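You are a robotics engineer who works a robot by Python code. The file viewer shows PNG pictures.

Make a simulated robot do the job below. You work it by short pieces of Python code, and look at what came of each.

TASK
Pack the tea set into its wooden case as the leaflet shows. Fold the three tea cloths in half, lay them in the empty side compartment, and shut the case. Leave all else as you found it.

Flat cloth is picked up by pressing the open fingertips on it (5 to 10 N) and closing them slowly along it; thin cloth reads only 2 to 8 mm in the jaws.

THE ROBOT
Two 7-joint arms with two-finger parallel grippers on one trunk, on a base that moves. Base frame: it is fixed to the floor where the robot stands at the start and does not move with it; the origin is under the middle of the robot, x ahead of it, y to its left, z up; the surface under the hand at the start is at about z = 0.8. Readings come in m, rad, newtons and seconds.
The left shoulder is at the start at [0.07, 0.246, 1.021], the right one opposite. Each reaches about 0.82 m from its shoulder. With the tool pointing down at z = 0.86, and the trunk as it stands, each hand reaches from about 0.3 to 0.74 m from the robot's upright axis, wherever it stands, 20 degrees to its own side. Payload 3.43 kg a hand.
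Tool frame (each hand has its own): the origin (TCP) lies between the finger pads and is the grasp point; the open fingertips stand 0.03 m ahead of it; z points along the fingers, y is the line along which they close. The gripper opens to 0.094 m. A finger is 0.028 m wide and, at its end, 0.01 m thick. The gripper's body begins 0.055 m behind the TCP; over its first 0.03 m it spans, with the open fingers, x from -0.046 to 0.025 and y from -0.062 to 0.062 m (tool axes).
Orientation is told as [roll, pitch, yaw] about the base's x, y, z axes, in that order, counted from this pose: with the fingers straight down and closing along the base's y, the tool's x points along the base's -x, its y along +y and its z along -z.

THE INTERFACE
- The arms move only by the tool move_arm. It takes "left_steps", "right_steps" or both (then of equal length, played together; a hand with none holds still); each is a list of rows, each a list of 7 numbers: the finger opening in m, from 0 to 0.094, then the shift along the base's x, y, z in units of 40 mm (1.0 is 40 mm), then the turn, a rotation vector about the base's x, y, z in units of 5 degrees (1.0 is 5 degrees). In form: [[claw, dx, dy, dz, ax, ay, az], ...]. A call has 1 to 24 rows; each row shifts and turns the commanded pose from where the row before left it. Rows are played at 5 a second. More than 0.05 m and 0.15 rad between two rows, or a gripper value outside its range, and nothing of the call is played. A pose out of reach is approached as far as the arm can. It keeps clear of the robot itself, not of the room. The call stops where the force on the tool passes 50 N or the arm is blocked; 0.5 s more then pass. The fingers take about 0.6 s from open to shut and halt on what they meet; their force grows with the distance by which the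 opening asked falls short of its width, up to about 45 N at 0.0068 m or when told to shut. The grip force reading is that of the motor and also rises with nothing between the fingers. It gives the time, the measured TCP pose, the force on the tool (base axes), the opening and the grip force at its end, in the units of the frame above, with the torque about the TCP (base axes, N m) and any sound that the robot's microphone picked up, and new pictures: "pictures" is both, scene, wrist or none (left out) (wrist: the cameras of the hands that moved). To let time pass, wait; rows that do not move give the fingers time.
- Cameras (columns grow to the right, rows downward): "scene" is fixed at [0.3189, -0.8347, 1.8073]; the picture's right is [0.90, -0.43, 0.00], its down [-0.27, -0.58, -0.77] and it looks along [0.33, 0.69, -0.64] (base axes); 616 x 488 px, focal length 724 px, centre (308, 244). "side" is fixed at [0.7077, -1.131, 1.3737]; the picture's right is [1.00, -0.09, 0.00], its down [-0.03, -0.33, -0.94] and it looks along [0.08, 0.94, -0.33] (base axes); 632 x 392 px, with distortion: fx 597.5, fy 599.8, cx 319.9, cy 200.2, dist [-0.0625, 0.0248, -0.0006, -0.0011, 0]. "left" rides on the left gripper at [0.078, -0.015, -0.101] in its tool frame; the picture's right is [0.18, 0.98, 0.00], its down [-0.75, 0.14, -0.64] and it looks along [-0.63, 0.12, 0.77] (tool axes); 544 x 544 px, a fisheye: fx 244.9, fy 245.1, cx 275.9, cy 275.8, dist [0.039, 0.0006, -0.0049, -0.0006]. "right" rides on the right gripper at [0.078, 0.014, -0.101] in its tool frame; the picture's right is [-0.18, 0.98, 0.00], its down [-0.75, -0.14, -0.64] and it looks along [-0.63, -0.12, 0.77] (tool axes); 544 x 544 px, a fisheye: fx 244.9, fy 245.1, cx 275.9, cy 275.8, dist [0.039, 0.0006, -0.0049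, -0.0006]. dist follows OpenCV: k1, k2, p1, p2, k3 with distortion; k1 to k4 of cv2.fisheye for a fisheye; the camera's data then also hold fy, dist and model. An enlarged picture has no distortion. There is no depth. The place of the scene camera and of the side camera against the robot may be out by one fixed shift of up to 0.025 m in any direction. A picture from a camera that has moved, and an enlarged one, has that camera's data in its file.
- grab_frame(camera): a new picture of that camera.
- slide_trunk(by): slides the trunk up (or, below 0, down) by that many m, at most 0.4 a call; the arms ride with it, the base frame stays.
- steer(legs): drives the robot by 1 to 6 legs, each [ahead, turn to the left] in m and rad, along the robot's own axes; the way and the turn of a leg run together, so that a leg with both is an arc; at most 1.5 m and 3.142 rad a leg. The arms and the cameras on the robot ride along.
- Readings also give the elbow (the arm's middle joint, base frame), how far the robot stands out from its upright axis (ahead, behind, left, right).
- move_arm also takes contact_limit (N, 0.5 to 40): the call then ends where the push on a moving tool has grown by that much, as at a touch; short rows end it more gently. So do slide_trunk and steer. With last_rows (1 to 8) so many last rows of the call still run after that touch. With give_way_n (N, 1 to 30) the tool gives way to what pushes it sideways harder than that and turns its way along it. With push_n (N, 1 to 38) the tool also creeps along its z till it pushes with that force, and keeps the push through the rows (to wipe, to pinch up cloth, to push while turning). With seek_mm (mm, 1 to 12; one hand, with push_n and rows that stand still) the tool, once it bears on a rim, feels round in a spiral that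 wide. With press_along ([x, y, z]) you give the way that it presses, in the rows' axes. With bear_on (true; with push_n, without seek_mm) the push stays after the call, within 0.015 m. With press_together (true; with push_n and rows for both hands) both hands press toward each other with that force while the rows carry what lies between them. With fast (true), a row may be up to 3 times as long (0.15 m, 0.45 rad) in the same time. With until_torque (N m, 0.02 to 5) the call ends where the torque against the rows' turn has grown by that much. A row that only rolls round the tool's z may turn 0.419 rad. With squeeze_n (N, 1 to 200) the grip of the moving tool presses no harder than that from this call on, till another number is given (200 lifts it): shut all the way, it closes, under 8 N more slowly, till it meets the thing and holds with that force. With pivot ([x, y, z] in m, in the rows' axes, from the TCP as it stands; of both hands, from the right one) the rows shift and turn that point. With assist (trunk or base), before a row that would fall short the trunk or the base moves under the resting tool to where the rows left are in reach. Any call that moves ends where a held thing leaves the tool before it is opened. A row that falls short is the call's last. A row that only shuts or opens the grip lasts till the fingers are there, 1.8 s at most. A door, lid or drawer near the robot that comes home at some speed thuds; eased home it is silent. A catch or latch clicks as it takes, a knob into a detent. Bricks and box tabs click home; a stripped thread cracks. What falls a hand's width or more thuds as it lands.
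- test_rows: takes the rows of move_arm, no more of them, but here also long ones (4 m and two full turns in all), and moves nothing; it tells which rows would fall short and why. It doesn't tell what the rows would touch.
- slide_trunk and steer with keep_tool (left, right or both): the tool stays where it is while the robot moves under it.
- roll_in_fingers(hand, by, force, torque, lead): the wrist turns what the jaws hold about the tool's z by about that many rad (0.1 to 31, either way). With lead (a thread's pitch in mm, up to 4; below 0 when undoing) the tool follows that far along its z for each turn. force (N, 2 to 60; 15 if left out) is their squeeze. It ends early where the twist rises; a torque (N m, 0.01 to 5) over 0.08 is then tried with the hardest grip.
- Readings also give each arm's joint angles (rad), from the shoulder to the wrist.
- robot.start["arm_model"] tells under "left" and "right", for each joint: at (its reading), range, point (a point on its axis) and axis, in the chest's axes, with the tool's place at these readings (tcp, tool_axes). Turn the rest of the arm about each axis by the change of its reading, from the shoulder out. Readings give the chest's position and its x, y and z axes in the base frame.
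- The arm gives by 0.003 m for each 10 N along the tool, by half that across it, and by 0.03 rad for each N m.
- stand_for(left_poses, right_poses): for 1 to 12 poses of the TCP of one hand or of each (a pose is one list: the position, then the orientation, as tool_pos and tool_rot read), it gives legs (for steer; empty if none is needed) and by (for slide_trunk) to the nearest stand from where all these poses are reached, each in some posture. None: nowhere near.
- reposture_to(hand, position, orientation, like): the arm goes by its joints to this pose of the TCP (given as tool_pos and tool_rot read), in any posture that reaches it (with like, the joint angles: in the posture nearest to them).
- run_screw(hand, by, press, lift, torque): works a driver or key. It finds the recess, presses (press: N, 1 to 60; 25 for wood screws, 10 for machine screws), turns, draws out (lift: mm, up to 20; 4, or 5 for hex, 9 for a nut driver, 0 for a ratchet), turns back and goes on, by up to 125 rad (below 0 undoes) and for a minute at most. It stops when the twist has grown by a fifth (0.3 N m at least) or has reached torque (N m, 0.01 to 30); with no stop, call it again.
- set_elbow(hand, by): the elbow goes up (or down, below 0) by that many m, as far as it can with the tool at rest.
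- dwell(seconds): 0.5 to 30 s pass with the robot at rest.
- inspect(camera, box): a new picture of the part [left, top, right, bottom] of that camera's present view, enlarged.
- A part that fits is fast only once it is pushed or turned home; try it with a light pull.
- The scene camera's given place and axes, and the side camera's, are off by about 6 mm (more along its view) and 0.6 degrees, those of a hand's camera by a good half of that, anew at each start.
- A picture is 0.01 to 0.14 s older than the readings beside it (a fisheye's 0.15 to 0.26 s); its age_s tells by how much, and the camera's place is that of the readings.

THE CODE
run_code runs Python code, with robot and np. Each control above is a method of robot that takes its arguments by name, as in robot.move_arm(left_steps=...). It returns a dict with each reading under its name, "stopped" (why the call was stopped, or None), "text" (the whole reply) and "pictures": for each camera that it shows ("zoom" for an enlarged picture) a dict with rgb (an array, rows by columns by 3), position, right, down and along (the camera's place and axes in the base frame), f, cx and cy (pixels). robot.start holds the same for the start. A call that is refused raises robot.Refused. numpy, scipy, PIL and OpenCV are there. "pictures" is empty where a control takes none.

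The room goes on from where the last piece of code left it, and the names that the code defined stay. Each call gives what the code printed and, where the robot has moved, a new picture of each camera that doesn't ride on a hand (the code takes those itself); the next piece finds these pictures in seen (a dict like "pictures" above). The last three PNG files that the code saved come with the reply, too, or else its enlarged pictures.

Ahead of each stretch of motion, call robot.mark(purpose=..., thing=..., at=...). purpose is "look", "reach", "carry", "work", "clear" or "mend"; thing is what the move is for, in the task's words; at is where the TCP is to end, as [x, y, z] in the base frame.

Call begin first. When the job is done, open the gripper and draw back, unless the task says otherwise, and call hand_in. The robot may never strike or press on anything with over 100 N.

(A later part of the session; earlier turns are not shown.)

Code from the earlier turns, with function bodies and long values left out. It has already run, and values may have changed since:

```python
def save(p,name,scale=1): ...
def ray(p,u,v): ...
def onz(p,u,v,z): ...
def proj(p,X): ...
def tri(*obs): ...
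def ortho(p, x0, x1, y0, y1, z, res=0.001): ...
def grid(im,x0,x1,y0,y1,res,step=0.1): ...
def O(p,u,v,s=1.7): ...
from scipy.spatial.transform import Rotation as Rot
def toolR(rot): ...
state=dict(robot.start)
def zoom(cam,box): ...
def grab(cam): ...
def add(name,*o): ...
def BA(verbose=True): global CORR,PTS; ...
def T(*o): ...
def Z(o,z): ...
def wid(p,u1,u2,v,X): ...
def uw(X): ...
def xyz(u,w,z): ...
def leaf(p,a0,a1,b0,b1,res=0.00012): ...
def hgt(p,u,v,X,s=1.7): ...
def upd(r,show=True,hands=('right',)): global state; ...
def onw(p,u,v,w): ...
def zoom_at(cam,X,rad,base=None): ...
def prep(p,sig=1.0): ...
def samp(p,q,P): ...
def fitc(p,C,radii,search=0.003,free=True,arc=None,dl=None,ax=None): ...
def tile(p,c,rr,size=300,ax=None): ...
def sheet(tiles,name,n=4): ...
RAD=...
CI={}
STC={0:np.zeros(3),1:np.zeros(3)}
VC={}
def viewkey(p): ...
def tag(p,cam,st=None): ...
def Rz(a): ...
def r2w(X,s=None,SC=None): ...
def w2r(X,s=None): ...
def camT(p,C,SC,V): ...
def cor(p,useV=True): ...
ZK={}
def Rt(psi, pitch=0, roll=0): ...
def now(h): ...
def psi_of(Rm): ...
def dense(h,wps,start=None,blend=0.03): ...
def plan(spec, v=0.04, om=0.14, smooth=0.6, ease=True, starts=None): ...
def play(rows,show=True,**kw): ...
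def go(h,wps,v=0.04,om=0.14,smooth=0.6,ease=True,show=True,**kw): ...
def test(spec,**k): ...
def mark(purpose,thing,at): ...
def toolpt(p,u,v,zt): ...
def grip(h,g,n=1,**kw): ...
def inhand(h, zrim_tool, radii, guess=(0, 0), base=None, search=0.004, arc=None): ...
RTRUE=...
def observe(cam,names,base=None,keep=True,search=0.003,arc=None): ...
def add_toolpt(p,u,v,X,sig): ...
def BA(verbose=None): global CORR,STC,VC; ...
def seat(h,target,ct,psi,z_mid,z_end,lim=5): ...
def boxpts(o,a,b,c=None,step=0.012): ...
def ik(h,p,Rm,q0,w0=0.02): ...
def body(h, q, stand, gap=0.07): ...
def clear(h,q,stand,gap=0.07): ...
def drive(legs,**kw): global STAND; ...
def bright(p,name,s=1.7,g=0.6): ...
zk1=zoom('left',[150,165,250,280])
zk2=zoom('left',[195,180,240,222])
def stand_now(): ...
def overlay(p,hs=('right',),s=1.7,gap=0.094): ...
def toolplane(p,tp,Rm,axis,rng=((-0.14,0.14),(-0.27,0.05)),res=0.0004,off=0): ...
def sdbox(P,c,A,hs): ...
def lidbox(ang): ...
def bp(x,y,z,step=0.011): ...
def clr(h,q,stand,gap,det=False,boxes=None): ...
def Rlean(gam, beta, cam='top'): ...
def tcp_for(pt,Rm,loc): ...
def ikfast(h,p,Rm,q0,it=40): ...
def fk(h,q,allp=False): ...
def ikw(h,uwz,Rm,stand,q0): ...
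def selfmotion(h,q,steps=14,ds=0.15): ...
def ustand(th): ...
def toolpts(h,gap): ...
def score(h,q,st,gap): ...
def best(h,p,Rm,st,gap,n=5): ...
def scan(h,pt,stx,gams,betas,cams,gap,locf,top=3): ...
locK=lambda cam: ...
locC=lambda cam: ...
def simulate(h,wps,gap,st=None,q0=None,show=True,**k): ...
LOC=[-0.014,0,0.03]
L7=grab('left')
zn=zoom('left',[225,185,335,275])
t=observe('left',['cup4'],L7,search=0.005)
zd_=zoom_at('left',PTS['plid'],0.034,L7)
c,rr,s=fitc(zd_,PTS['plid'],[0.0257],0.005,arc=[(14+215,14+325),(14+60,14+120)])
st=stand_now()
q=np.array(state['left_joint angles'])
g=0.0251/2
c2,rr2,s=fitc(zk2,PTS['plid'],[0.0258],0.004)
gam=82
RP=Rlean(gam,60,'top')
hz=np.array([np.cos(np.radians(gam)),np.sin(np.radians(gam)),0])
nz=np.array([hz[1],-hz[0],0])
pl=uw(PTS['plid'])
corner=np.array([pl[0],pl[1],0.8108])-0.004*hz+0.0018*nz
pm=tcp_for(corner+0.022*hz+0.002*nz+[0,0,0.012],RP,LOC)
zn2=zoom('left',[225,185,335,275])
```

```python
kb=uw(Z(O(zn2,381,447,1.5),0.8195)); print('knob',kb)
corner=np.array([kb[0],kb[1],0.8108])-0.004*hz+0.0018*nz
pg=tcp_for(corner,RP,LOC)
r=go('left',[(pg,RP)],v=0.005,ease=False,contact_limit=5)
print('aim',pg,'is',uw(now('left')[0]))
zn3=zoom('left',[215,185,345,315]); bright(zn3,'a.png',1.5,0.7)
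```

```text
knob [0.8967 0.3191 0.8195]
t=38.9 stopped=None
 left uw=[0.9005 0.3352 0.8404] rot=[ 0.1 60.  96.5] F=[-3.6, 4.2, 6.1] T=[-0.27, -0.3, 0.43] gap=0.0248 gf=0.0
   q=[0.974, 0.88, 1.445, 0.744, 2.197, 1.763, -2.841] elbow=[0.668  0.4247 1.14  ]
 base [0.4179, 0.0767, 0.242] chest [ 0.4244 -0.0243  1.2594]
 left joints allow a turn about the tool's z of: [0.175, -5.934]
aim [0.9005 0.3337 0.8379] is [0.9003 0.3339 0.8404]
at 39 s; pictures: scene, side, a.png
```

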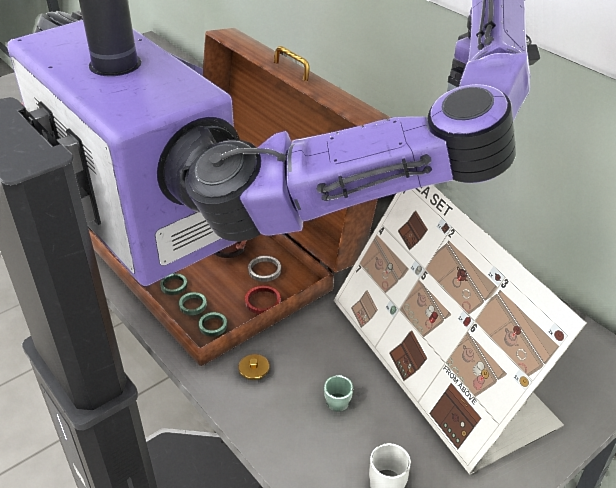

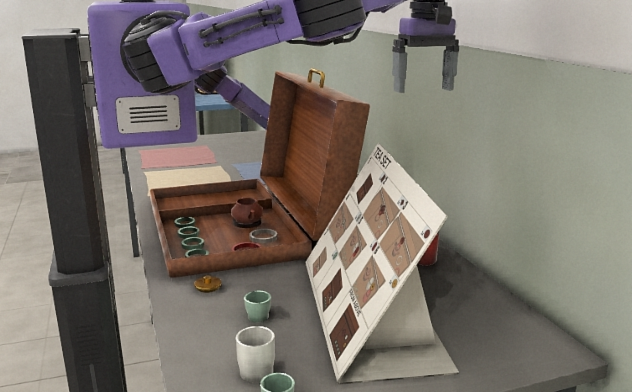

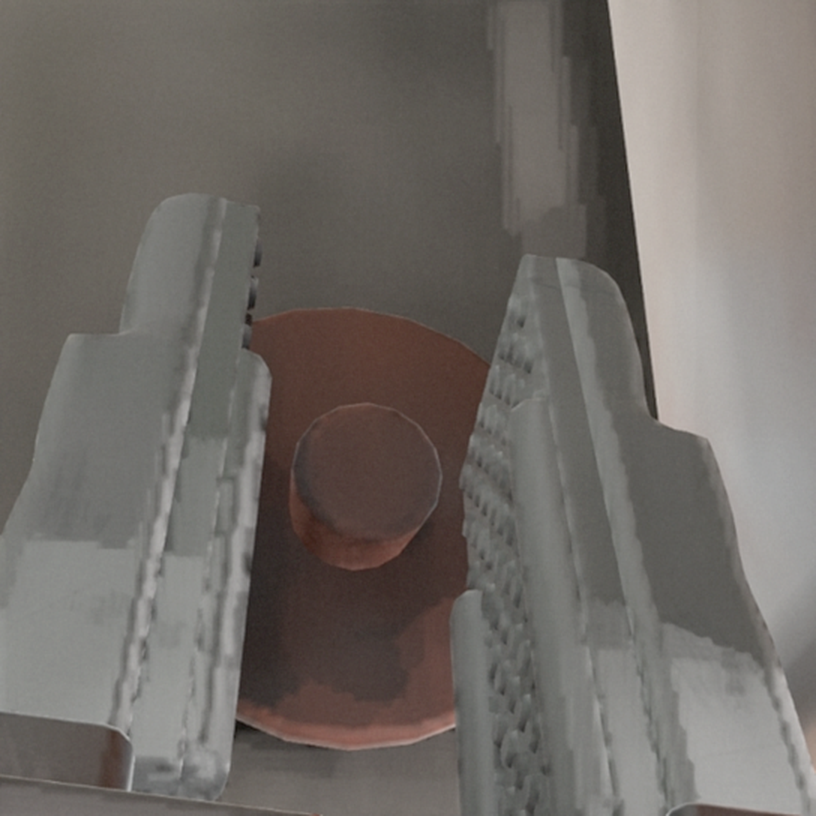

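```python
for z in(0.804,0.807,0.810,0.813):
    P=np.array([Z(O(zn3,u,v,1.5),z) for u,v in((255,320),(300,310),(355,308),(420,321),(485,360),(240,722),(300,742),(355,748),(410,741),(455,727))])
    A=np.c_[2*P[:,:2],np.ones(len(P))]; c=np.linalg.lstsq(A,(P[:,:2]**2).sum(1),rcond=None)[0]
    print(z,uw([c[0],c[1],z]),np.sqrt(c[2]+c[0]**2+c[1]**2))
for z in(0.818,0.821,0.824): print(z,uw(Z(O(zn3,367,472,1.5),z)),np.linalg.norm(Z(O(zn3,293,478,1.5),z)-Z(O(zn3,441,478,1.5),z)))
tp,Rm=now('left'); print('corner',uw(tp+Rm@np.array([-0.014,0.012,0.03])),uw(tp+Rm@np.array([-0.014,-0.012,0.03])))
fin,bod=toolpts('left',0.025); print('lowest body',(bod@Rm.T+tp)[:,2].min(), clr('left',np.array(state['left_joint angles']),stand_now(),0.025,True))
L8=grab('left'); bright(L8,'a.png',1.5,0.75)
```

```text
0.804 [0.896  0.3182 0.804 ] 0.02713241926205598
0.807 [0.8965 0.3194 0.807 ] 0.026595930928493102
0.81 [0.897  0.3206 0.81  ] 0.026059442594914196
0.813 [0.8975 0.3219 0.813 ] 0.025522954261355223
0.818 [0.8962 0.3189 0.818 ] 0.01579447063752384
0.821 [0.8967 0.3202 0.821 ] 0.015450420305792162
0.824 [0.8972 0.3215 0.824 ] 0.015106369974060589
corner [0.8858 0.3167 0.8133] [0.9096 0.3135 0.8133]
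lowest body 0.8280417180129187 {'fin-lid': 0.001, 'body-lid': 0.01, 'body-table': 0.03, 'arm-lid': 0.045}
at 39 s; pictures: a.png
```

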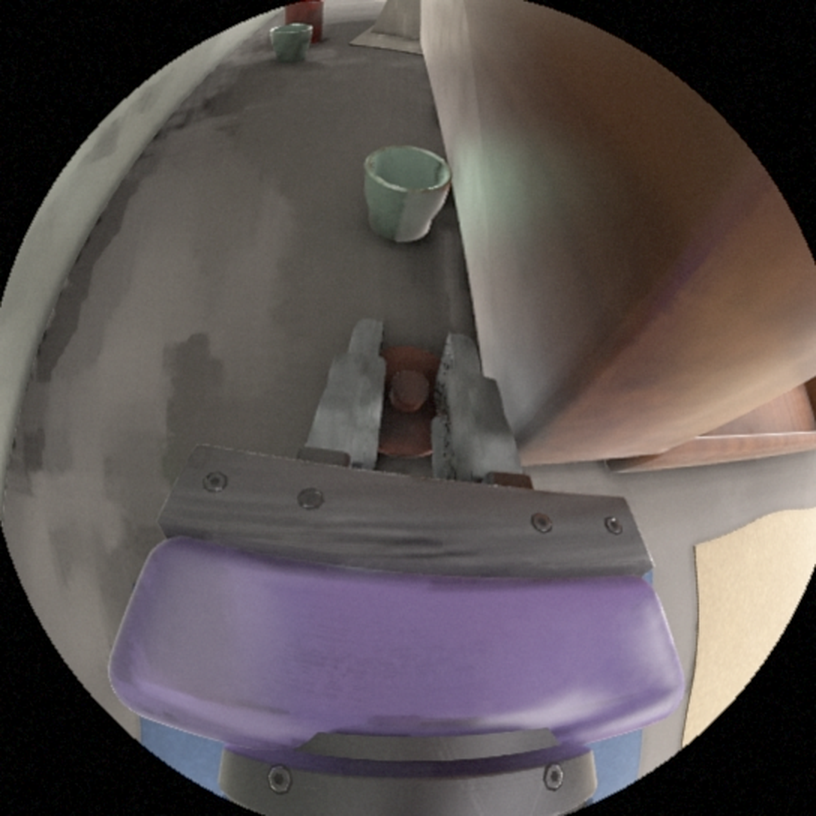

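```python
r=play({'left':[[0.025,0,0,0.0015/0.04,0,0,0],[0.0,0,0,0,0,0,0]]},squeeze_n=15)
zn4=zoom('left',[215,185,345,315]); bright(zn4,'a.png',1.2,0.7)
print(uw(now('left')[0]))
```

```text
t=40.6 stopped=None
 left uw=[0.8994 0.3353 0.8405] rot=[ 0.3 60.2 96.7] F=[-4.4, 2.3, 4.1] T=[-0.24, -0.25, 0.31] gap=0.0143 gf=13.2
   q=[0.97, 0.885, 1.447, 0.75, 2.199, 1.763, -2.84] elbow=[0.6663 0.4262 1.14  ]
 base [0.4179, 0.0766, 0.242] chest [ 0.4244 -0.0242  1.2593]
 left joints allow a turn about the tool's z of: [0.175, -5.934]
[0.8992 0.334  0.8405]
at 41 s; pictures: scene, side, a.png
```

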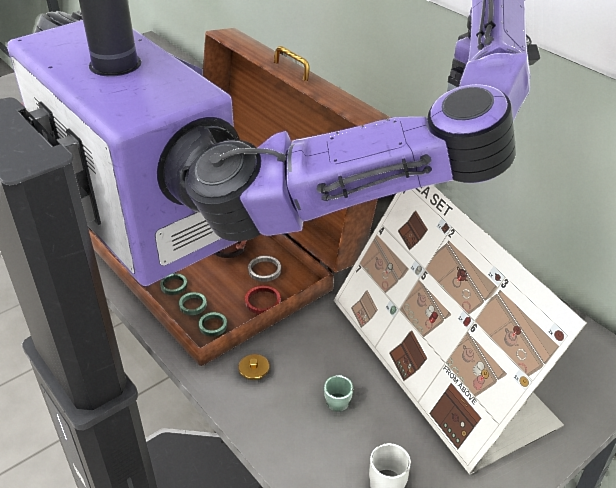

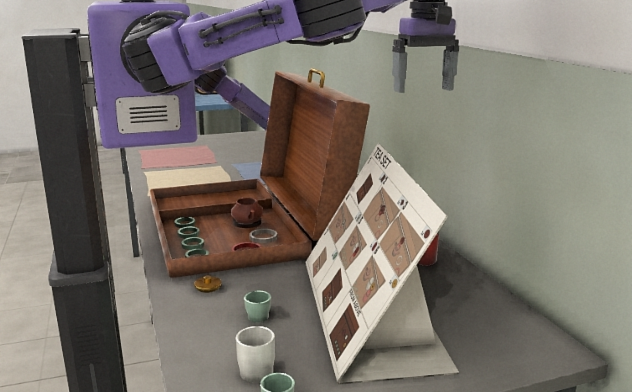

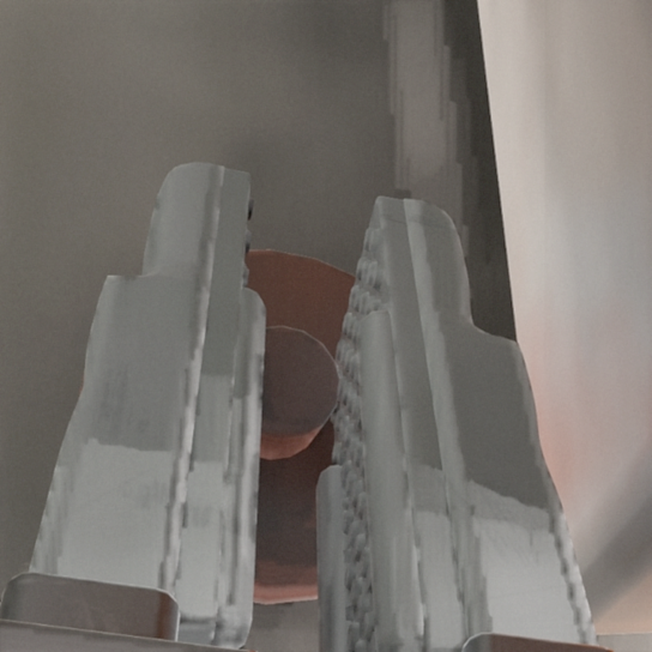

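```python
tp,Rg=now('left'); HL=Rg.T@(xyz(0.8972,0.3206,0.8103)-tp); Rrel=Rlean(82,60,'top').T@Rg; print(HL)
def PL(pt,gam): Rm=Rz(np.radians(gam-82))@Rg; return (tcp_for(pt,Rm,HL),Rm)
pin=uw(PTS['potIn']); print(pin)
for ge in(80,90,100,115):
    wps=[PL((0.903,0.335,0.822),83),PL((0.905,0.42,0.865),90),PL((0.80,0.45,0.91),(95+ge)/2),PL((0.70,0.38,0.925),ge+5),PL((0.696,0.20,0.92),ge),PL((pin[0],pin[1],0.895),ge)]
    print(ge); o=simulate('left',wps,0.015,v=0.03)
    print('   q6 min',min(x[2][5] for x in o).round(2),'q7 min',min(x[2][6] for x in o).round(2)); test({'left':wps},v=0.03)
```

```text
[-0.0195  0.0001  0.0267]
[0.6963 0.0912 0.8657]
80
sim: max err 0.0001 q end [ 0.99  1.37  1.33  2.21  2.16  0.69 -1.95] {'fin-lid': (0.006, 0), 'body-lid': (0.021, 0), 'body-table': (0.038, 0), 'arm-lid': (0.047, 21), 'fin-case': (0.06, 22)}
   q6 min 0.69 q7 min -2.94
23 rows: every row is in reach
90
sim: max err 0.0001 q end [ 0.92  1.43  1.33  2.28  2.25  0.48 -1.9 ] {'fin-lid': (0.006, 0), 'body-lid': (0.021, 0), 'body-table': (0.038, 0), 'arm-lid': (0.056, 0), 'fin-case': (0.06, 22)}
   q6 min 0.48 q7 min -2.93
23 rows: every row is in reach
100
sim: max err 0.0001 q end [ 0.85  1.48  1.32  2.35  2.41  0.25 -1.92] {'fin-lid': (0.006, 0), 'body-lid': (0.021, 0), 'body-table': (0.038, 0), 'arm-lid': (0.056, 0), 'fin-case': (0.06, 22)}
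   q6 min 0.25 q7 min -2.93
23 rows: every row is in reach
115
sim: max err 0.0001 q end [ 2.6   1.7  -0.53  2.44  2.84 -0.04 -2.25] {'fin-lid': (0.006, 0), 'body-lid': (0.021, 0), 'body-table': (0.038, 0), 'arm-lid': (0.056, 0), 'fin-case': (0.06, 22)}
   q6 min -0.04 q7 min -2.92
23 rows: every row is in reach
at 41 s; pictures: scene, side
```

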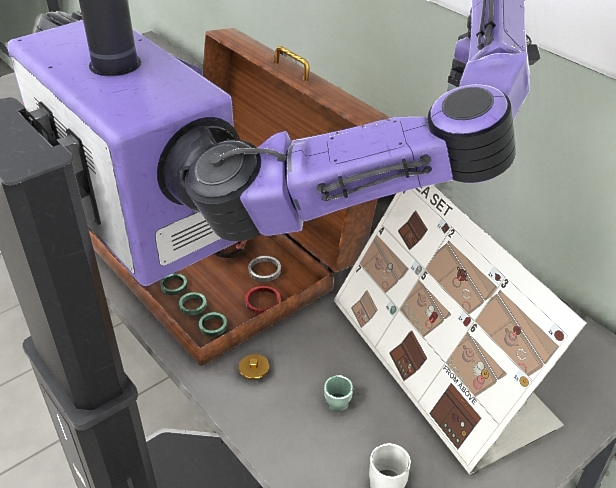

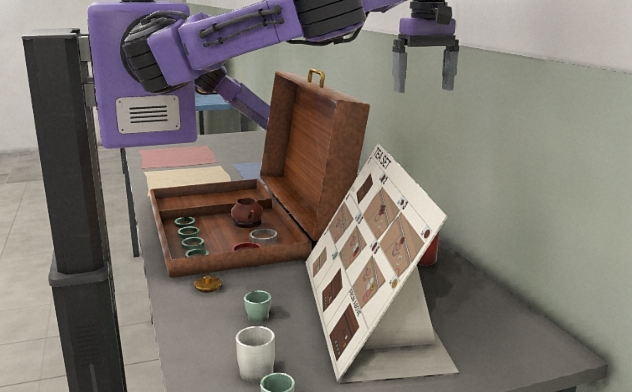

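```python
ge=85
wps=[PL((0.904,0.335,0.823),84),PL((0.903,0.42,0.865),95),PL((0.80,0.45,0.91),95),PL((0.70,0.38,0.925),ge+5),PL((0.696,0.20,0.92),ge),PL((pin[0],pin[1],0.895),ge)]
mark('carry','teapot lid',PL((pin[0],pin[1],0.871),ge)[0])
r=go('left',wps,v=0.03)
L9=grab('left'); bright(L9,'a.png',1.5,0.75)
zn5=zoom('left',[215,185,345,315]); bright(zn5,'b.png',1.2,0.7)
zsd=zoom('side',[220,178,275,225]); bright(zsd,'c.png',1.5,0.7)
print(clr('left',np.array(state['left_joint angles']),stand_now(),0.015,True))
```

```text
t=45.8 stopped=None
 left uw=[0.6975 0.1064 0.9247] rot=[-0.1 60.2 99.2] F=[-3.8, 3.8, 0.2] T=[-0.17, -0.25, 0.35] gap=0.0143 gf=12.8
   q=[0.876, 1.401, 1.417, 2.246, 2.173, 0.595, -1.906] elbow=[0.5565 0.5015 1.206 ]
 base [0.4179, 0.0766, 0.242] chest [ 0.4245 -0.0238  1.2597]
 left joints allow a turn about the tool's z of: [1.047, -5.411]
{'body-lid': 0.049, 'fin-case': 0.06, 'arm-lid': 0.062, 'body-case': 0.074}
at 46 s; pictures: scene, side, a.png, b.png, c.png
```

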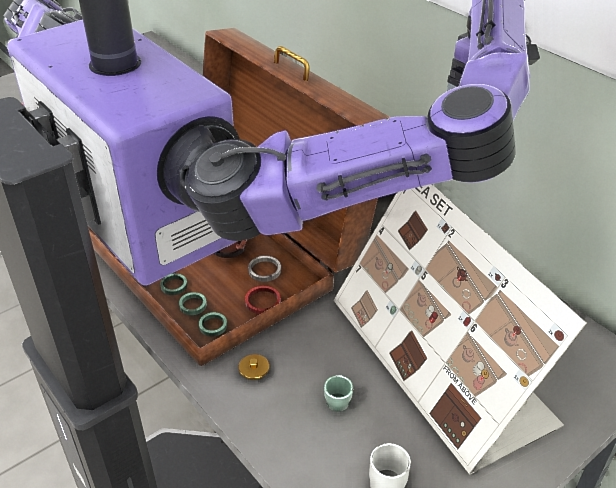

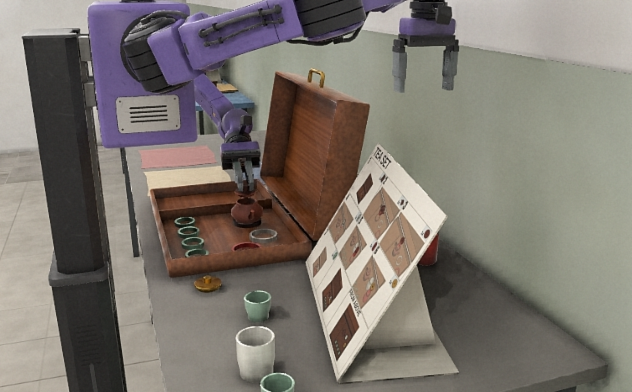

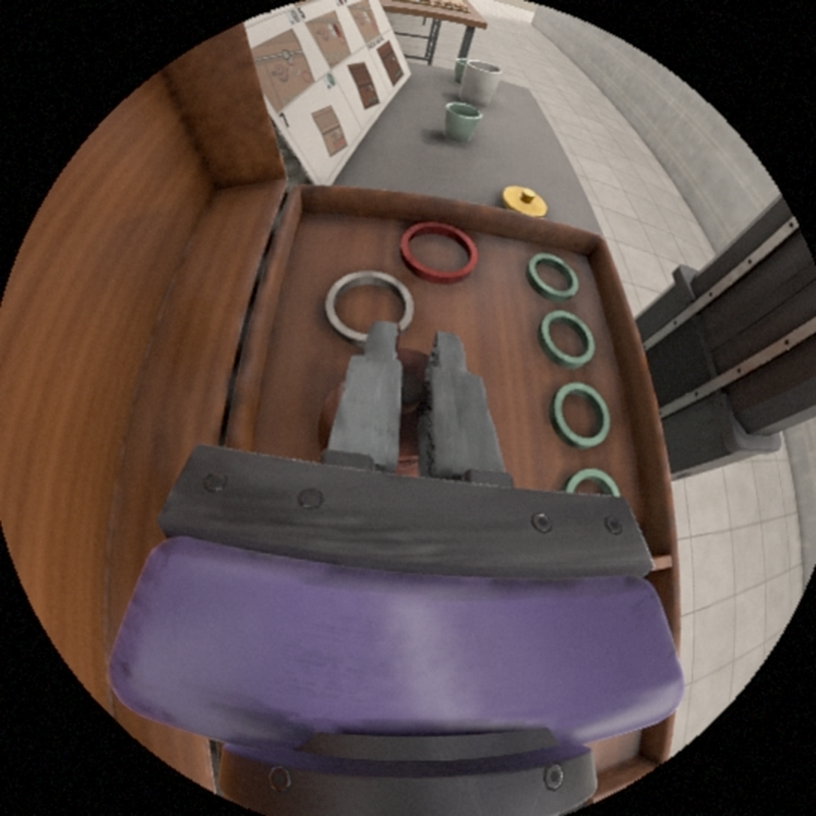

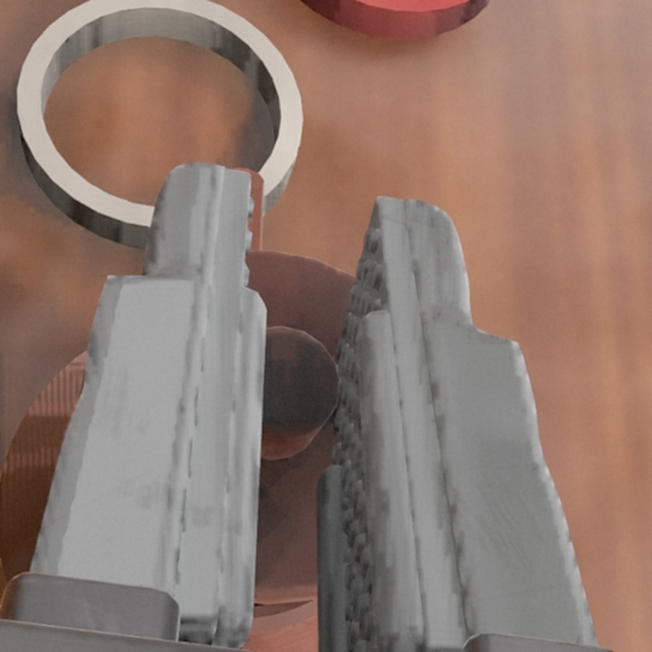

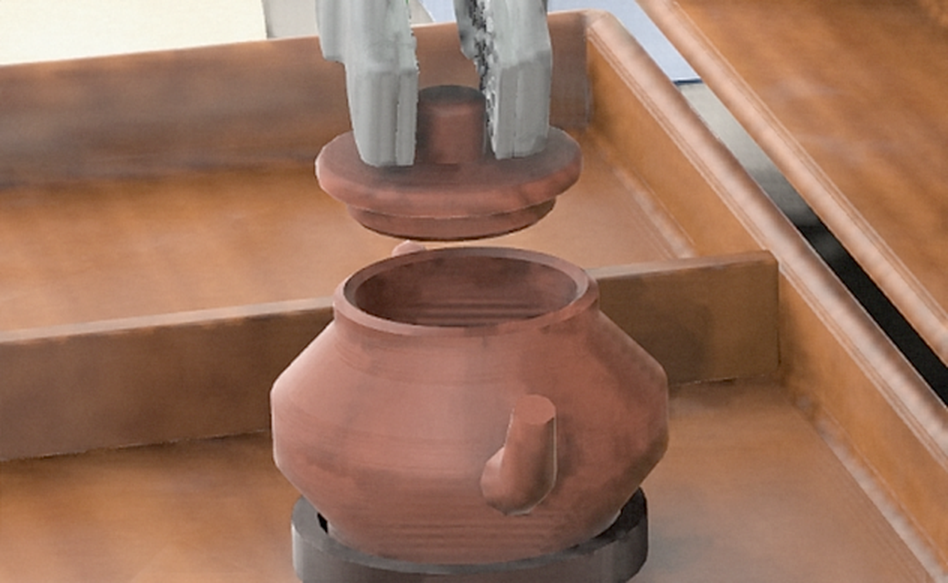

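```python
t=observe('left',['red','g2','g3','g4'],L9,search=0.005)
BA(['potIn','red','g3'])
def truepose(h,p):
    v=VC.get(viewkey(p),np.zeros(6)); tp=r2w(p['tp']+v[:3],p['stand']); return tp,Rz(STC[p['stand']][2])@Rot.from_rotvec(v[3:]).as_matrix()@p['tR']
tp,Rm=truepose('left',L9); lidc=tp+Rm@HL; print('view corr',VC[viewkey(L9)]*1000,'lid',uw(lidc),'pot',uw(PTS['potIn']))
print('side px lid',proj(cor(zsd),lidc-[0,0,0.002])*1.5,'pot',proj(cor(zsd),PTS['potIn'])*1.5)
sheet(t,'a.png')
```

```text
left red [2.4 0.2] [27.9 33. ] 0.65
left g2 [ 2.4 -0.2] [19.9 25. ] 1.1
left g3 [2.7 0.3] [19.9 25. ] 0.9
left g4 [2.9 0.9] [19.9 24.9] 0.87
scene [ -2.4   6.3 -22.4] [-0.85  0.15  0.15]
side [ -2.4   1.4 -17.2] [-0.25 -0.3  -0.06]
left [-1.3  1.3  0.8] [-0.07  0.3   0.05]
right [-2.8  2.4 -0.9] [ 0.11 -0.12  0.04]
stands {1: array([-1.5, -2.2,  1.1]), 2: array([ 0.1, -1.7,  1.2])}
right [ 0.9 -0.2 -0.3 -0.5 -1.3  0.2]
right [ 0.2  0.4  0.2  0.4 -0.5  0.2]
right [-0.1  0.1 -0.  -0.   0.   0.1]
potIn [0.6963 0.0913 0.8656] [('sc', 0.1), ('si', 0.1), ('le', 0.3)]
red [ 0.6556 -0.0803  0.8196] [('ri', 0.0), ('sc', 0.2), ('le', 0.1), ('ri', 0.3), ('le', 0.1)]
g3 [ 0.5479 -0.0054  0.8195] [('ri', 0.1), ('sc', 0.0), ('si', 0.0), ('ri', 0.2), ('le', 0.0)]
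view corr [-0.7561  0.117   0.1208 -0.6225  1.1616 -1.2232] lid [0.695  0.0919 0.8946] pot [0.6963 0.0913 0.8656]
side px lid [[452.8741 161.0449]] pot [[464.8004 291.3577]]
at 46 s; pictures: a.png
```

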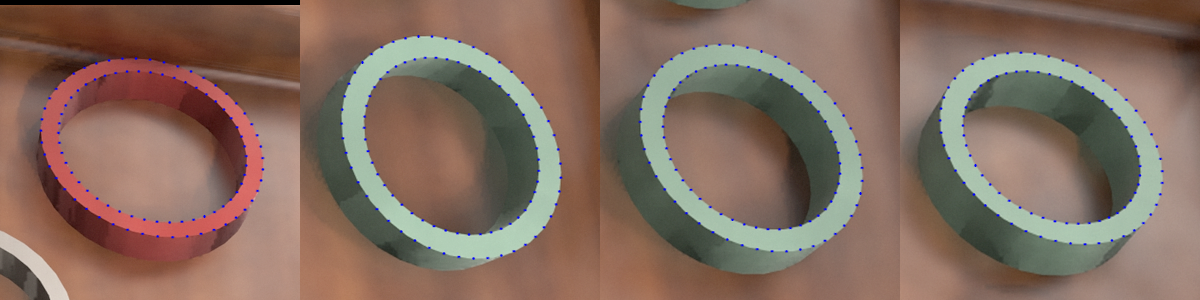

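```python
p=uw(now('left')[0]); d=np.array([0.0023,-0.0008,0])
r=go('left',[(p+d+[0,0,-0.012],),(p+d+[0,0,-0.026],)],v=0.004,smooth=0.3,ease=False,contact_limit=4)
print('dropped',p[2]-uw(now('left')[0])[2])
zsd=zoom('side',[220,178,275,225]); bright(zsd,'c.png',1.2,0.7)
```

```text
t=48.0 stopped=stopped in row 7 (left hand): the force on the tool changed by as much as was asked; the commanded pose now lies on the row's line, as far along as the tool got
 left uw=[0.7003 0.1053 0.9009] rot=[-0.1 60.2 99.2] F=[-3.9, 2.9, 1.3] T=[-0.13, -0.29, 0.39] gap=0.0143 gf=13.4
   q=[0.84, 1.342, 1.408, 2.171, 2.222, 0.578, -1.979] elbow=[0.5657 0.4971 1.193 ]
 base [0.4179, 0.0766, 0.242] chest [ 0.4248 -0.0238  1.2595]
 left joints allow a turn about the tool's z of: [1.047, -5.411] | stopped in row 7 (left hand): the force on the tool changed by as much as was asked; the commanded pose now lies on the row's line, as far along as the tool got
dropped 0.023799999999999932
at 48 s; pictures: scene, side, c.png
```

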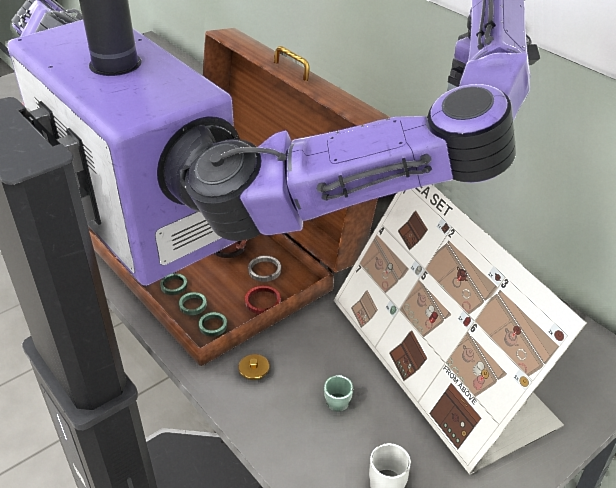

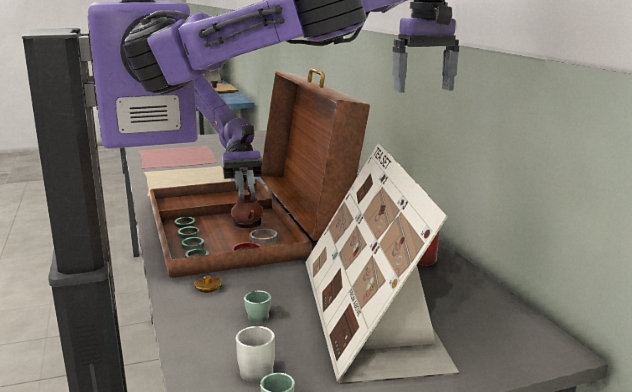

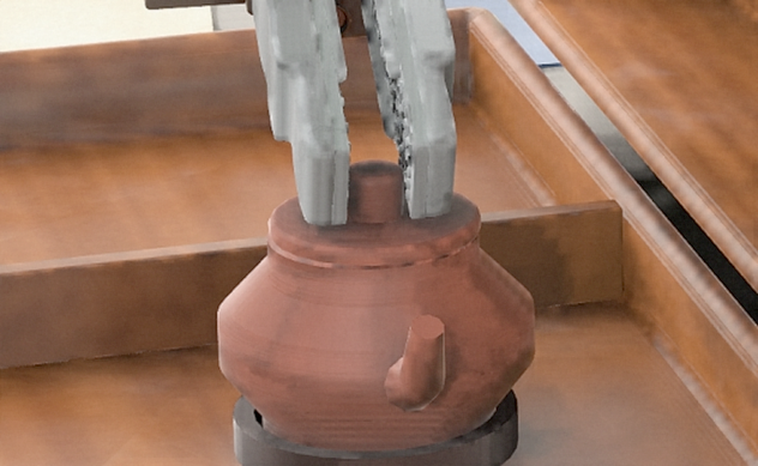

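```python
ju,jw,_=uw(PTS['jug']); wu,ww,_=uw(PTS['white'])
wr=[((0.78,-0.36,1.17),80,0.085),((0.61,-0.49,1.02),60),((ju,jw,0.91),60)]
wr2=[((ju,jw,0.855),),((ju,jw,0.93),),((0.61,-0.36,0.96),70),((0.69,-0.15,0.96),85),((wu,ww,0.93),90),((wu,ww,0.867),)]
o=simulate('right',wr+wr2,0.07); print([ (x[0],x[2].round(1).tolist()) for x in o[::6]]); test({'right':wr+wr2})
c3=uw(PTS['cup3']); cd=uw(PTS['caddy'])
for stx in[(0.465,-0.027,0,1.26),(0.426,-0.027,20,1.26),(0.44,-0.025,15,1.26),(0.45,-0.025,10,1.26)]:
    scan('right',[c3[0],c3[1],0.83],stx,(-60,-75,-90),(10,20,30),('bottom',),0.06,locC,2)
```

```text
sim: max err 0.1256 q end [ 1.44  0.2   1.06  1.97 -1.55 -1.34  0.69] {'fin-case': (-0.001, 34), 'fin-leaf': (0.027, 26), 'fin-lid': (0.036, 34), 'body-lid': (0.039, 34), 'body-leaf': (0.06, 25)}
[(0, [2.0, 0.8, 1.4, 1.6, -0.6, -2.1, -0.1]), (6, [2.1, 1.6, 1.3, 2.3, -0.5, -2.3, 0.2]), (12, [1.9, 2.5, 1.2, 2.5, -1.1, -2.1, -0.3]), (18, [1.6, 2.5, 0.9, 2.4, -1.6, -1.5, -0.7]), (24, [1.7, 2.0, 0.8, 2.5, -1.7, -1.7, 0.1]), (30, [1.6, 0.5, 1.1, 2.3, -1.4, -1.4, 0.7])]
35 rows: right hand would fall short: row 6, 7, 8, 11, 12, 13, 14, 15, 16, 17, 18 (row 6: joint 4 at its end (1 is at the shoulder); short by 0.078 m and 0.105 rad; another posture of the arm reaches the last pose; with assist the robot looks for a place from which the rows are in reach)
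stand [ 0.46 -0.03  0.    1.26]
   (0.03, -60, 10, 'bottom') [ 1.71  0.    0.4   1.11 -0.14 -0.85 -1.52] {'arm-leaf': 0.03, 'body-wall': 0.031, 'arm-lid': 0.033, 'arm-wall': 0.035}
   (0.03, -75, 20, 'bottom') [ 1.74 -0.09  0.13  1.12  0.58 -0.82 -1.79] {'arm-leaf': 0.03, 'body-wall': 0.031, 'arm-wall': 0.034, 'arm-lid': 0.045}
stand [ 0.43 -0.03 20.    1.26]
   (0.039, -75, 10, 'bottom') [ 1.85  0.51  0.31  1.43 -0.39 -0.62 -1.23] {'body-wall': 0.036, 'arm-leaf': 0.039, 'arm-lid': 0.041, 'arm-wall': 0.043}
   (0.035, -60, 10, 'bottom') [ 1.71  0.69  0.63  1.39 -0.74 -0.86 -1.21] {'body-wall': 0.031, 'arm-wall': 0.035, 'arm-leaf': 0.037, 'fin-wall': 0.05}
stand [ 0.44 -0.02 15.    1.26]
   (0.038, -75, 10, 'bottom') [ 1.84  0.36  0.31  1.4  -0.29 -0.62 -1.28] {'body-wall': 0.036, 'arm-leaf': 0.038, 'arm-lid': 0.039, 'arm-wall': 0.044}
   (0.035, -60, 10, 'bottom') [ 1.67  0.59  0.7   1.35 -0.76 -0.89 -1.18] {'body-wall': 0.031, 'arm-wall': 0.035, 'arm-leaf': 0.036, 'fin-wall': 0.05}
stand [ 0.45 -0.02 10.    1.26]
   (0.035, -60, 10, 'bottom') [ 1.75  0.32  0.48  1.29 -0.42 -0.79 -1.39] {'body-wall': 0.031, 'arm-wall': 0.035, 'arm-leaf': 0.038, 'arm-lid': 0.044}
   (0.035, -75, 10, 'bottom') [ 1.81  0.24  0.33  1.34 -0.23 -0.65 -1.29] {'arm-leaf': 0.035, 'body-wall': 0.036, 'arm-lid': 0.037, 'arm-wall': 0.043}
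at 48 s; pictures: scene, side
```

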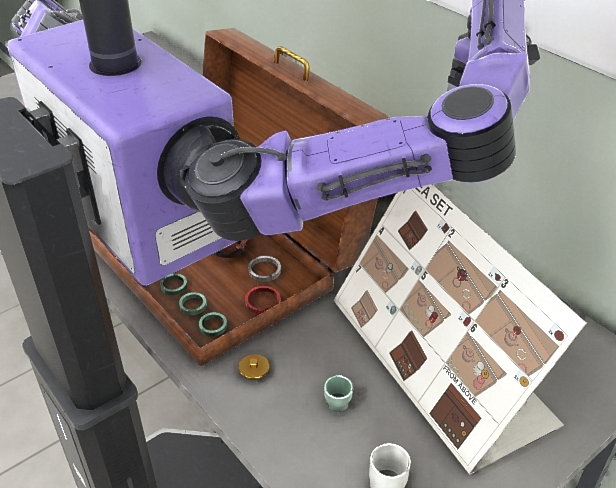

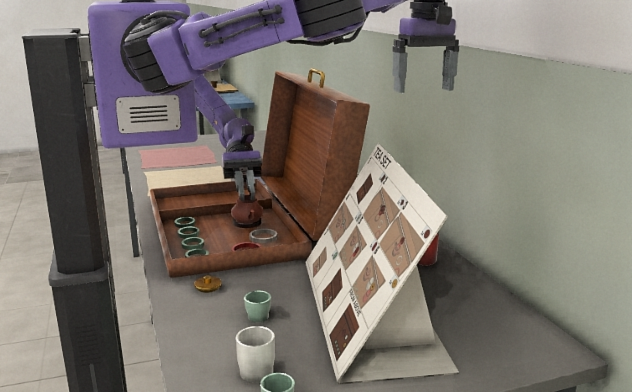

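```python
q=np.array(state['right_joint angles']); q[3]=2.513; pts=fk('right',q,True)[2]; print('min dist',np.linalg.norm(pts[5]-pts[1]))
BJ=28
def LJ(g): return Rlean(g,BJ,'top')
wr=[((0.90,-0.40,1.18),Rlean(25,5,'top'),0.09),((0.73,-0.53,1.11),Rlean(-40,18,'top'),0.085),((0.60,-0.53,0.98),LJ(-60),0.08),((ju+0.006,jw-0.012,0.905),LJ(-62))]
wr2=[((ju,jw,0.853),),((ju+0.005,jw,0.91),),((0.66,-0.40,0.935),LJ(-35)),((0.695,-0.26,0.94),LJ(0)),((0.705,-0.12,0.94),LJ(25)),((wu,ww,0.925),LJ(40)),((wu,ww,0.865),)]
o=simulate('right',wr+wr2,0.07); print([ (x[0],x[2].round(1).tolist()) for x in o[::4]]); test({'right':wr+wr2})
```

```text
min dist 0.25309102265008504
sim: max err 0.4524 q end [ 2.95  2.55  0.44  1.78  1.61 -2.84  2.98] {'arm-leaf': (-0.004, 40), 'arm-case': (0.05, 34), 'fin-leaf': (0.054, 11), 'arm-table': (0.055, 34), 'body-leaf': (0.061, 30)}
[(0, [2.0, 0.8, 1.4, 1.5, -0.6, -2.1, -0.1]), (4, [2.1, 1.0, 1.3, 1.6, -0.6, -2.1, 0.4]), (8, [2.2, 1.2, 1.1, 1.7, -0.5, -2.2, 0.9]), (12, [2.4, 1.5, 0.9, 1.9, -0.4, -2.4, 1.4]), (16, [2.3, 1.9, 1.1, 1.9, -0.2, -2.8, 2.1]), (20, [2.2, 2.4, 1.0, 2.0, -0.4, -2.8, 2.1]), (24, [2.2, 2.5, 0.8, 1.9, -1.1, -2.2, 1.5]), (28, [2.2, 2.3, 0.7, 2.2, -0.9, -2.2, 1.7]), (32, [2.9, 2.1, -0.2, 2.3, -0.8, -2.5, 2.0]), (36, [2.9, 2.5, 0.6, 1.8, 1.6, -2.8, 3.0]), (40, [2.9, 2.5, 0.4, 1.8, 1.6, -2.8, 3.0])]
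43 rows: every row is in reach
at 48 s; pictures: scene, side
```

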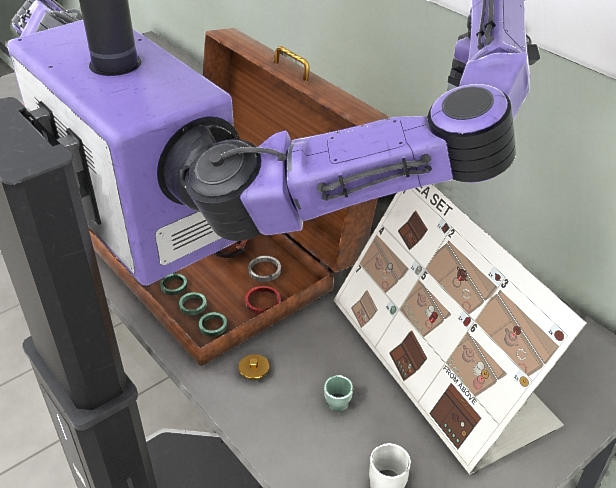

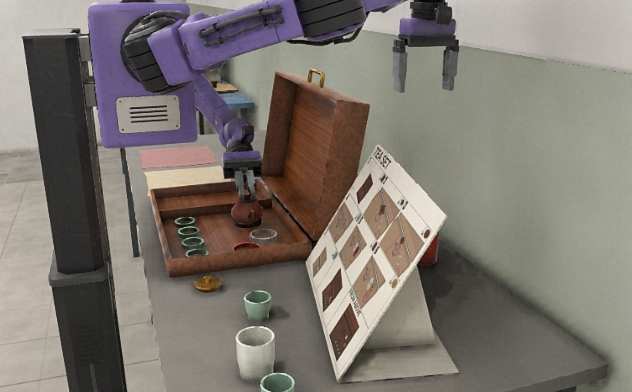

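```python
p=uw(now('left')[0])
mark('clear','teapot lid',(0.69,0.36,1.0))
r=grip('left',0.03,show=False)
wl=[(p+[0.002,0.02,0.03],None,0.035),((0.69,0.36,1.0),Rlean(85,45,'top'),0.04)]
o=simulate('left',wl,None)
r=go('left',wl)
zsd=zoom('side',[220,178,275,225]); bright(zsd,'c.png',1.0,0.7)
mark('reach','white jug',(ju,jw,0.855))
r=drive([[-0.22,0]])
wr=[((0.64,-0.43,1.05),70,0.082),((ju,jw,0.91),60)]
o=simulate('right',wr+[((ju,jw,0.855),)],0.08); test({'right':wr+[((ju,jw,0.855),),((ju,jw,0.93),),((0.61,-0.36,0.95),70),((0.68,-0.15,0.95),85),((wu,ww,0.92),90),((wu,ww,0.867),)]})
```

```text
sim: max err 0.0000 q end [ 0.96  2.01  1.61  2.1   2.02  1.37 -2.38] {'body-lid': (0.044, 0), 'fin-case': (0.049, 0), 'arm-lid': (0.057, 0), 'body-case': (0.064, 0), 'fin-lid': (0.072, 1)}
t=50.8 stopped=None
 left uw=[0.6903 0.3617 1.0003] rot=[ 0.1 45.1 99.5] F=[-2.8, 1.4, 0.2] T=[-0.09, -0.28, 0.21] gap=0.0384 gf=0.1
   q=[0.963, 2.014, 1.607, 2.098, 2.025, 1.374, -2.374] elbow=[0.4201 0.4969 1.317 ]
 base [0.4179, 0.0766, 0.242] chest [ 0.4249 -0.0239  1.2604]
 left joints allow a turn about the tool's z of: [0.698, -5.76]
t=52.7 stopped=None
 left uw=[0.4693 0.3638 0.9996] rot=[ 0.3 45.1 99.7] F=[-2.7, 1.8, 0.8] T=[-0.08, -0.25, 0.22] gap=0.0384 gf=0.0
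   q=[0.963, 2.012, 1.607, 2.098, 2.023, 1.374, -2.374] elbow=[0.1956 0.4982 1.317 ]
 right uw=[ 0.7576 -0.2493  1.2064] rot=[  0.2   0.  104.1] F=[-0.1, -0.2, -0.2] T=[0.02, -0.03, 0.0] gap=0.0939 gf=0.0
   q=[1.946, 0.744, 1.433, 1.468, -0.574, -2.128, -0.117] elbow=[ 0.4876 -0.4446  1.342 ]
 base [0.2031, 0.0286, 0.246] chest [ 0.2051 -0.0224  1.2603]
sim: max err 0.0000 q end [ 1.46  1.53  1.04  1.8  -1.44 -1.12 -0.42] {'fin-leaf': (0.069, 13), 'body-leaf': (0.101, 13), 'body-table': (0.112, 13), 'fin-lid': (0.131, 0), 'arm-table': (0.134, 13)}
30 rows: every row is in reach
at 53 s; pictures: scene, side, c.png
```

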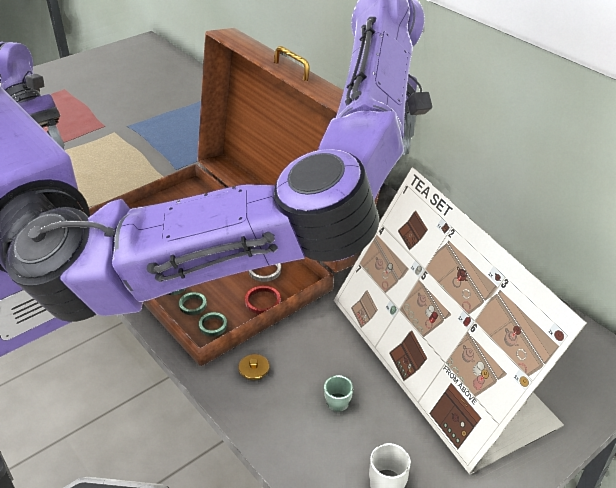

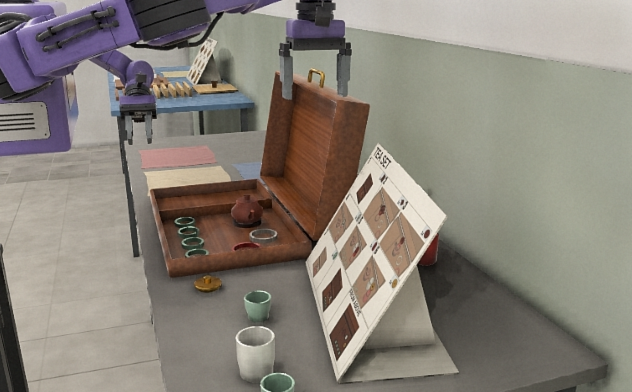

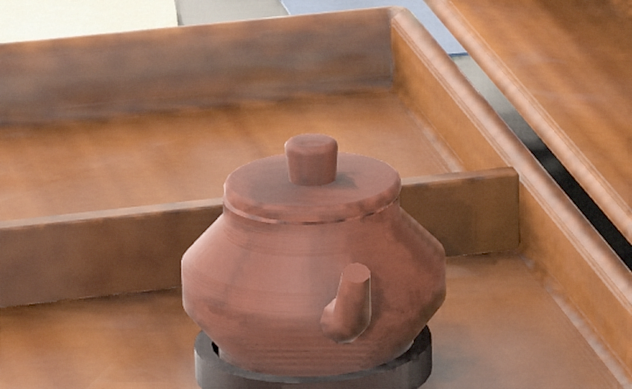

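```python
r=go('right',[((0.64,-0.43,1.05),90,0.082),((ju,jw,0.91),90)])
R6=grab('right'); save(R6,'a.png',1.3)
PTS['cup2'][2]=0.8398; ZK['cup2']=(0.8398,0.0005)
t=observe('right',['jug'],R6,search=0.008)+observe('right',['cup2'],R6,search=0.008); sheet(t,'b.png',2)
BA(['jug','cup2'])
```

```text
t=55.8 stopped=None
 right uw=[ 0.5713 -0.5001  0.9116] rot=[ -0.1   0.1 104.2] F=[0.0, -0.3, -0.2] T=[0.05, 0.01, 0.01] gap=0.0818 gf=0.1
   q=[1.555, 1.642, 1.122, 1.909, -1.361, -1.337, -0.897] elbow=[ 0.2747 -0.5598  1.248 ]
 base [0.2032, 0.0286, 0.246] chest [ 0.2021 -0.0223  1.2605]
 right joints allow a turn about the tool's z of: [3.84, -2.094]
right jug [2.7 0.5] [25.9 29. ] 0.6
right cup2 [ 3.  -0.7] [20.9 24. ] 0.77
scene [ -2.3   6.3 -22.6] [-0.85  0.15  0.15]
side [ -2.2   1.3 -17.3] [-0.25 -0.29 -0.06]
left [-1.4  1.3  0.9] [-0.07  0.3   0.05]
right [-2.8  2.4 -0.6] [ 0.11 -0.12  0.03]
stands {1: array([-1.5, -2.2,  1.2]), 2: array([ 0.1, -1.7,  1.1]), 3: array([-2.1, -1.8,  0.2])}
right [ 0.2  0.5  0.3  0.4 -0.5  0.2]
right [-0.   0.2 -0.  -0.   0.   0.2]
right [-0.  -0.  -0.2  0.1  0.   0. ]
jug [ 0.5745 -0.5019  0.8639] [('ri', 0.1), ('si', 0.0), ('ri', 0.0)]
cup2 [ 0.5839 -0.5912  0.84  ] [('ri', 0.0)]
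at 56 s; pictures: scene, side, a.png, b.png
```

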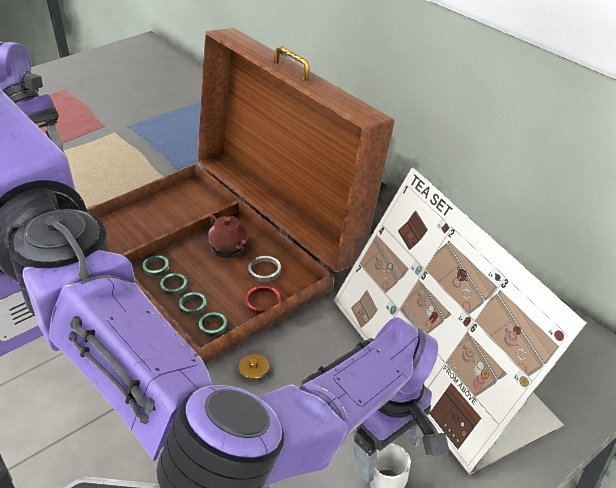

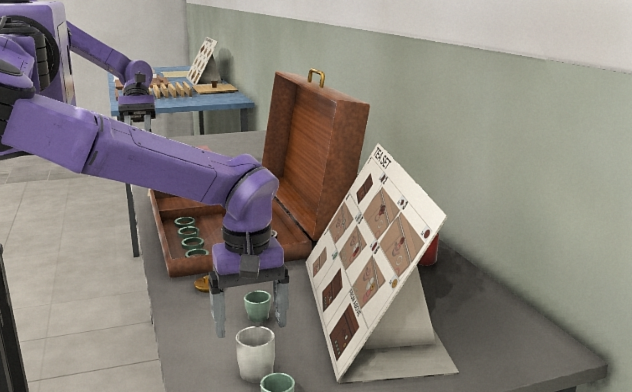

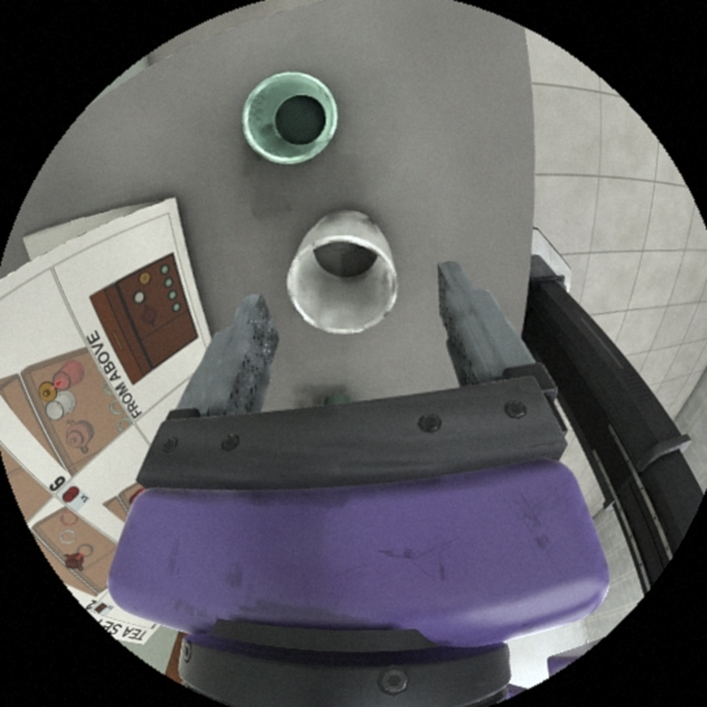

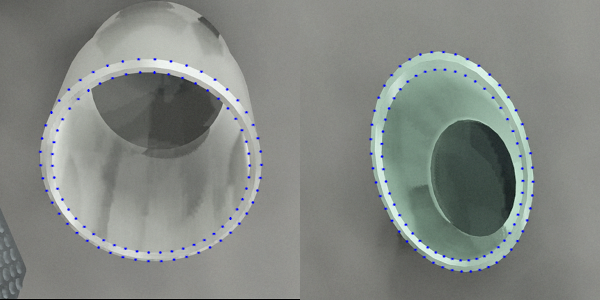

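```python
ju,jw,jz=uw(PTS['jug'])
r=go('right',[((ju,jw,0.857),90)],v=0.025,show=False)
r=grip('right',0.0,squeeze_n=15)
tp,Rg=now('right'); ct,tl=inhand('right',tp[2]-jz,RAD['jug']); zfoot=tp[2]-0.798
wu,ww,_=uw(PTS['white'])
mark('carry','white jug',(wu,ww,0.869))
r=go('right',[((ju,jw+0.005,0.925),90),((0.62,-0.36,0.945),90),((0.685,-0.13,0.945),90),((wu,ww-0.005,0.925),90),((wu,ww,0.895),90)])
R7=grab('right'); save(R7,'a.png',1.3)
ct2,tl2=inhand('right',ct[2],RAD['jug'],ct[:2],base=R7)
t=observe('right',['red','g3','g2'],R7,search=0.005); sheet([tl,tl2]+t,'b.png',5)
zsd=zoom('side',[232,185,297,245]); bright(zsd,'c.png',1.5,0.7)
```

```text
t=59.0 stopped=None
 right uw=[ 0.5773 -0.5009  0.8571] rot=[ -0.1   0.1 104.2] F=[0.0, -0.3, 0.0] T=[0.04, -0.02, 0.0] gap=0.0577 gf=12.3
   q=[1.491, 1.513, 1.026, 1.784, -1.424, -1.129, -0.946] elbow=[ 0.3094 -0.5572  1.242 ]
 base [0.2032, 0.0286, 0.246] chest [ 0.2021 -0.0224  1.2605]
 left_mean force: [-2.93, 1.64, 0.33] | right_mean force: [-0.32, -0.38, -0.13] | right joints allow a turn about the tool's z of: [3.84, -1.92]
in hand [-0.8  0.2 -6.8] [26.1 29.2] 0.5
t=63.0 stopped=None
 right uw=[ 0.7128 -0.011   0.8949] rot=[  0.3  -0.3 104.2] F=[-0.2, -0.7, -0.7] T=[0.09, -0.03, 0.0] gap=0.0573 gf=12.9
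   q=[1.398, 0.145, 1.283, 1.251, -1.218, -1.445, -0.019] elbow=[ 0.5551 -0.2843  1.201 ]
 base [0.2032, 0.0286, 0.246] chest [ 0.2021 -0.0222  1.2597]
 right joints allow a turn about the tool's z of: [3.665, -2.967]
in hand [-0.7  0.  -6.8] [26.1 29.2] 0.6
right red [-0.7 -0.3] [28.1 33.2] 0.73
right g3 [-1.  -0.1] [20.  25.2] 0.92
right g2 [-1.   0.1] [20.1 25.2] 0.9
at 63 s; pictures: scene, side, a.png, b.png, c.png
```

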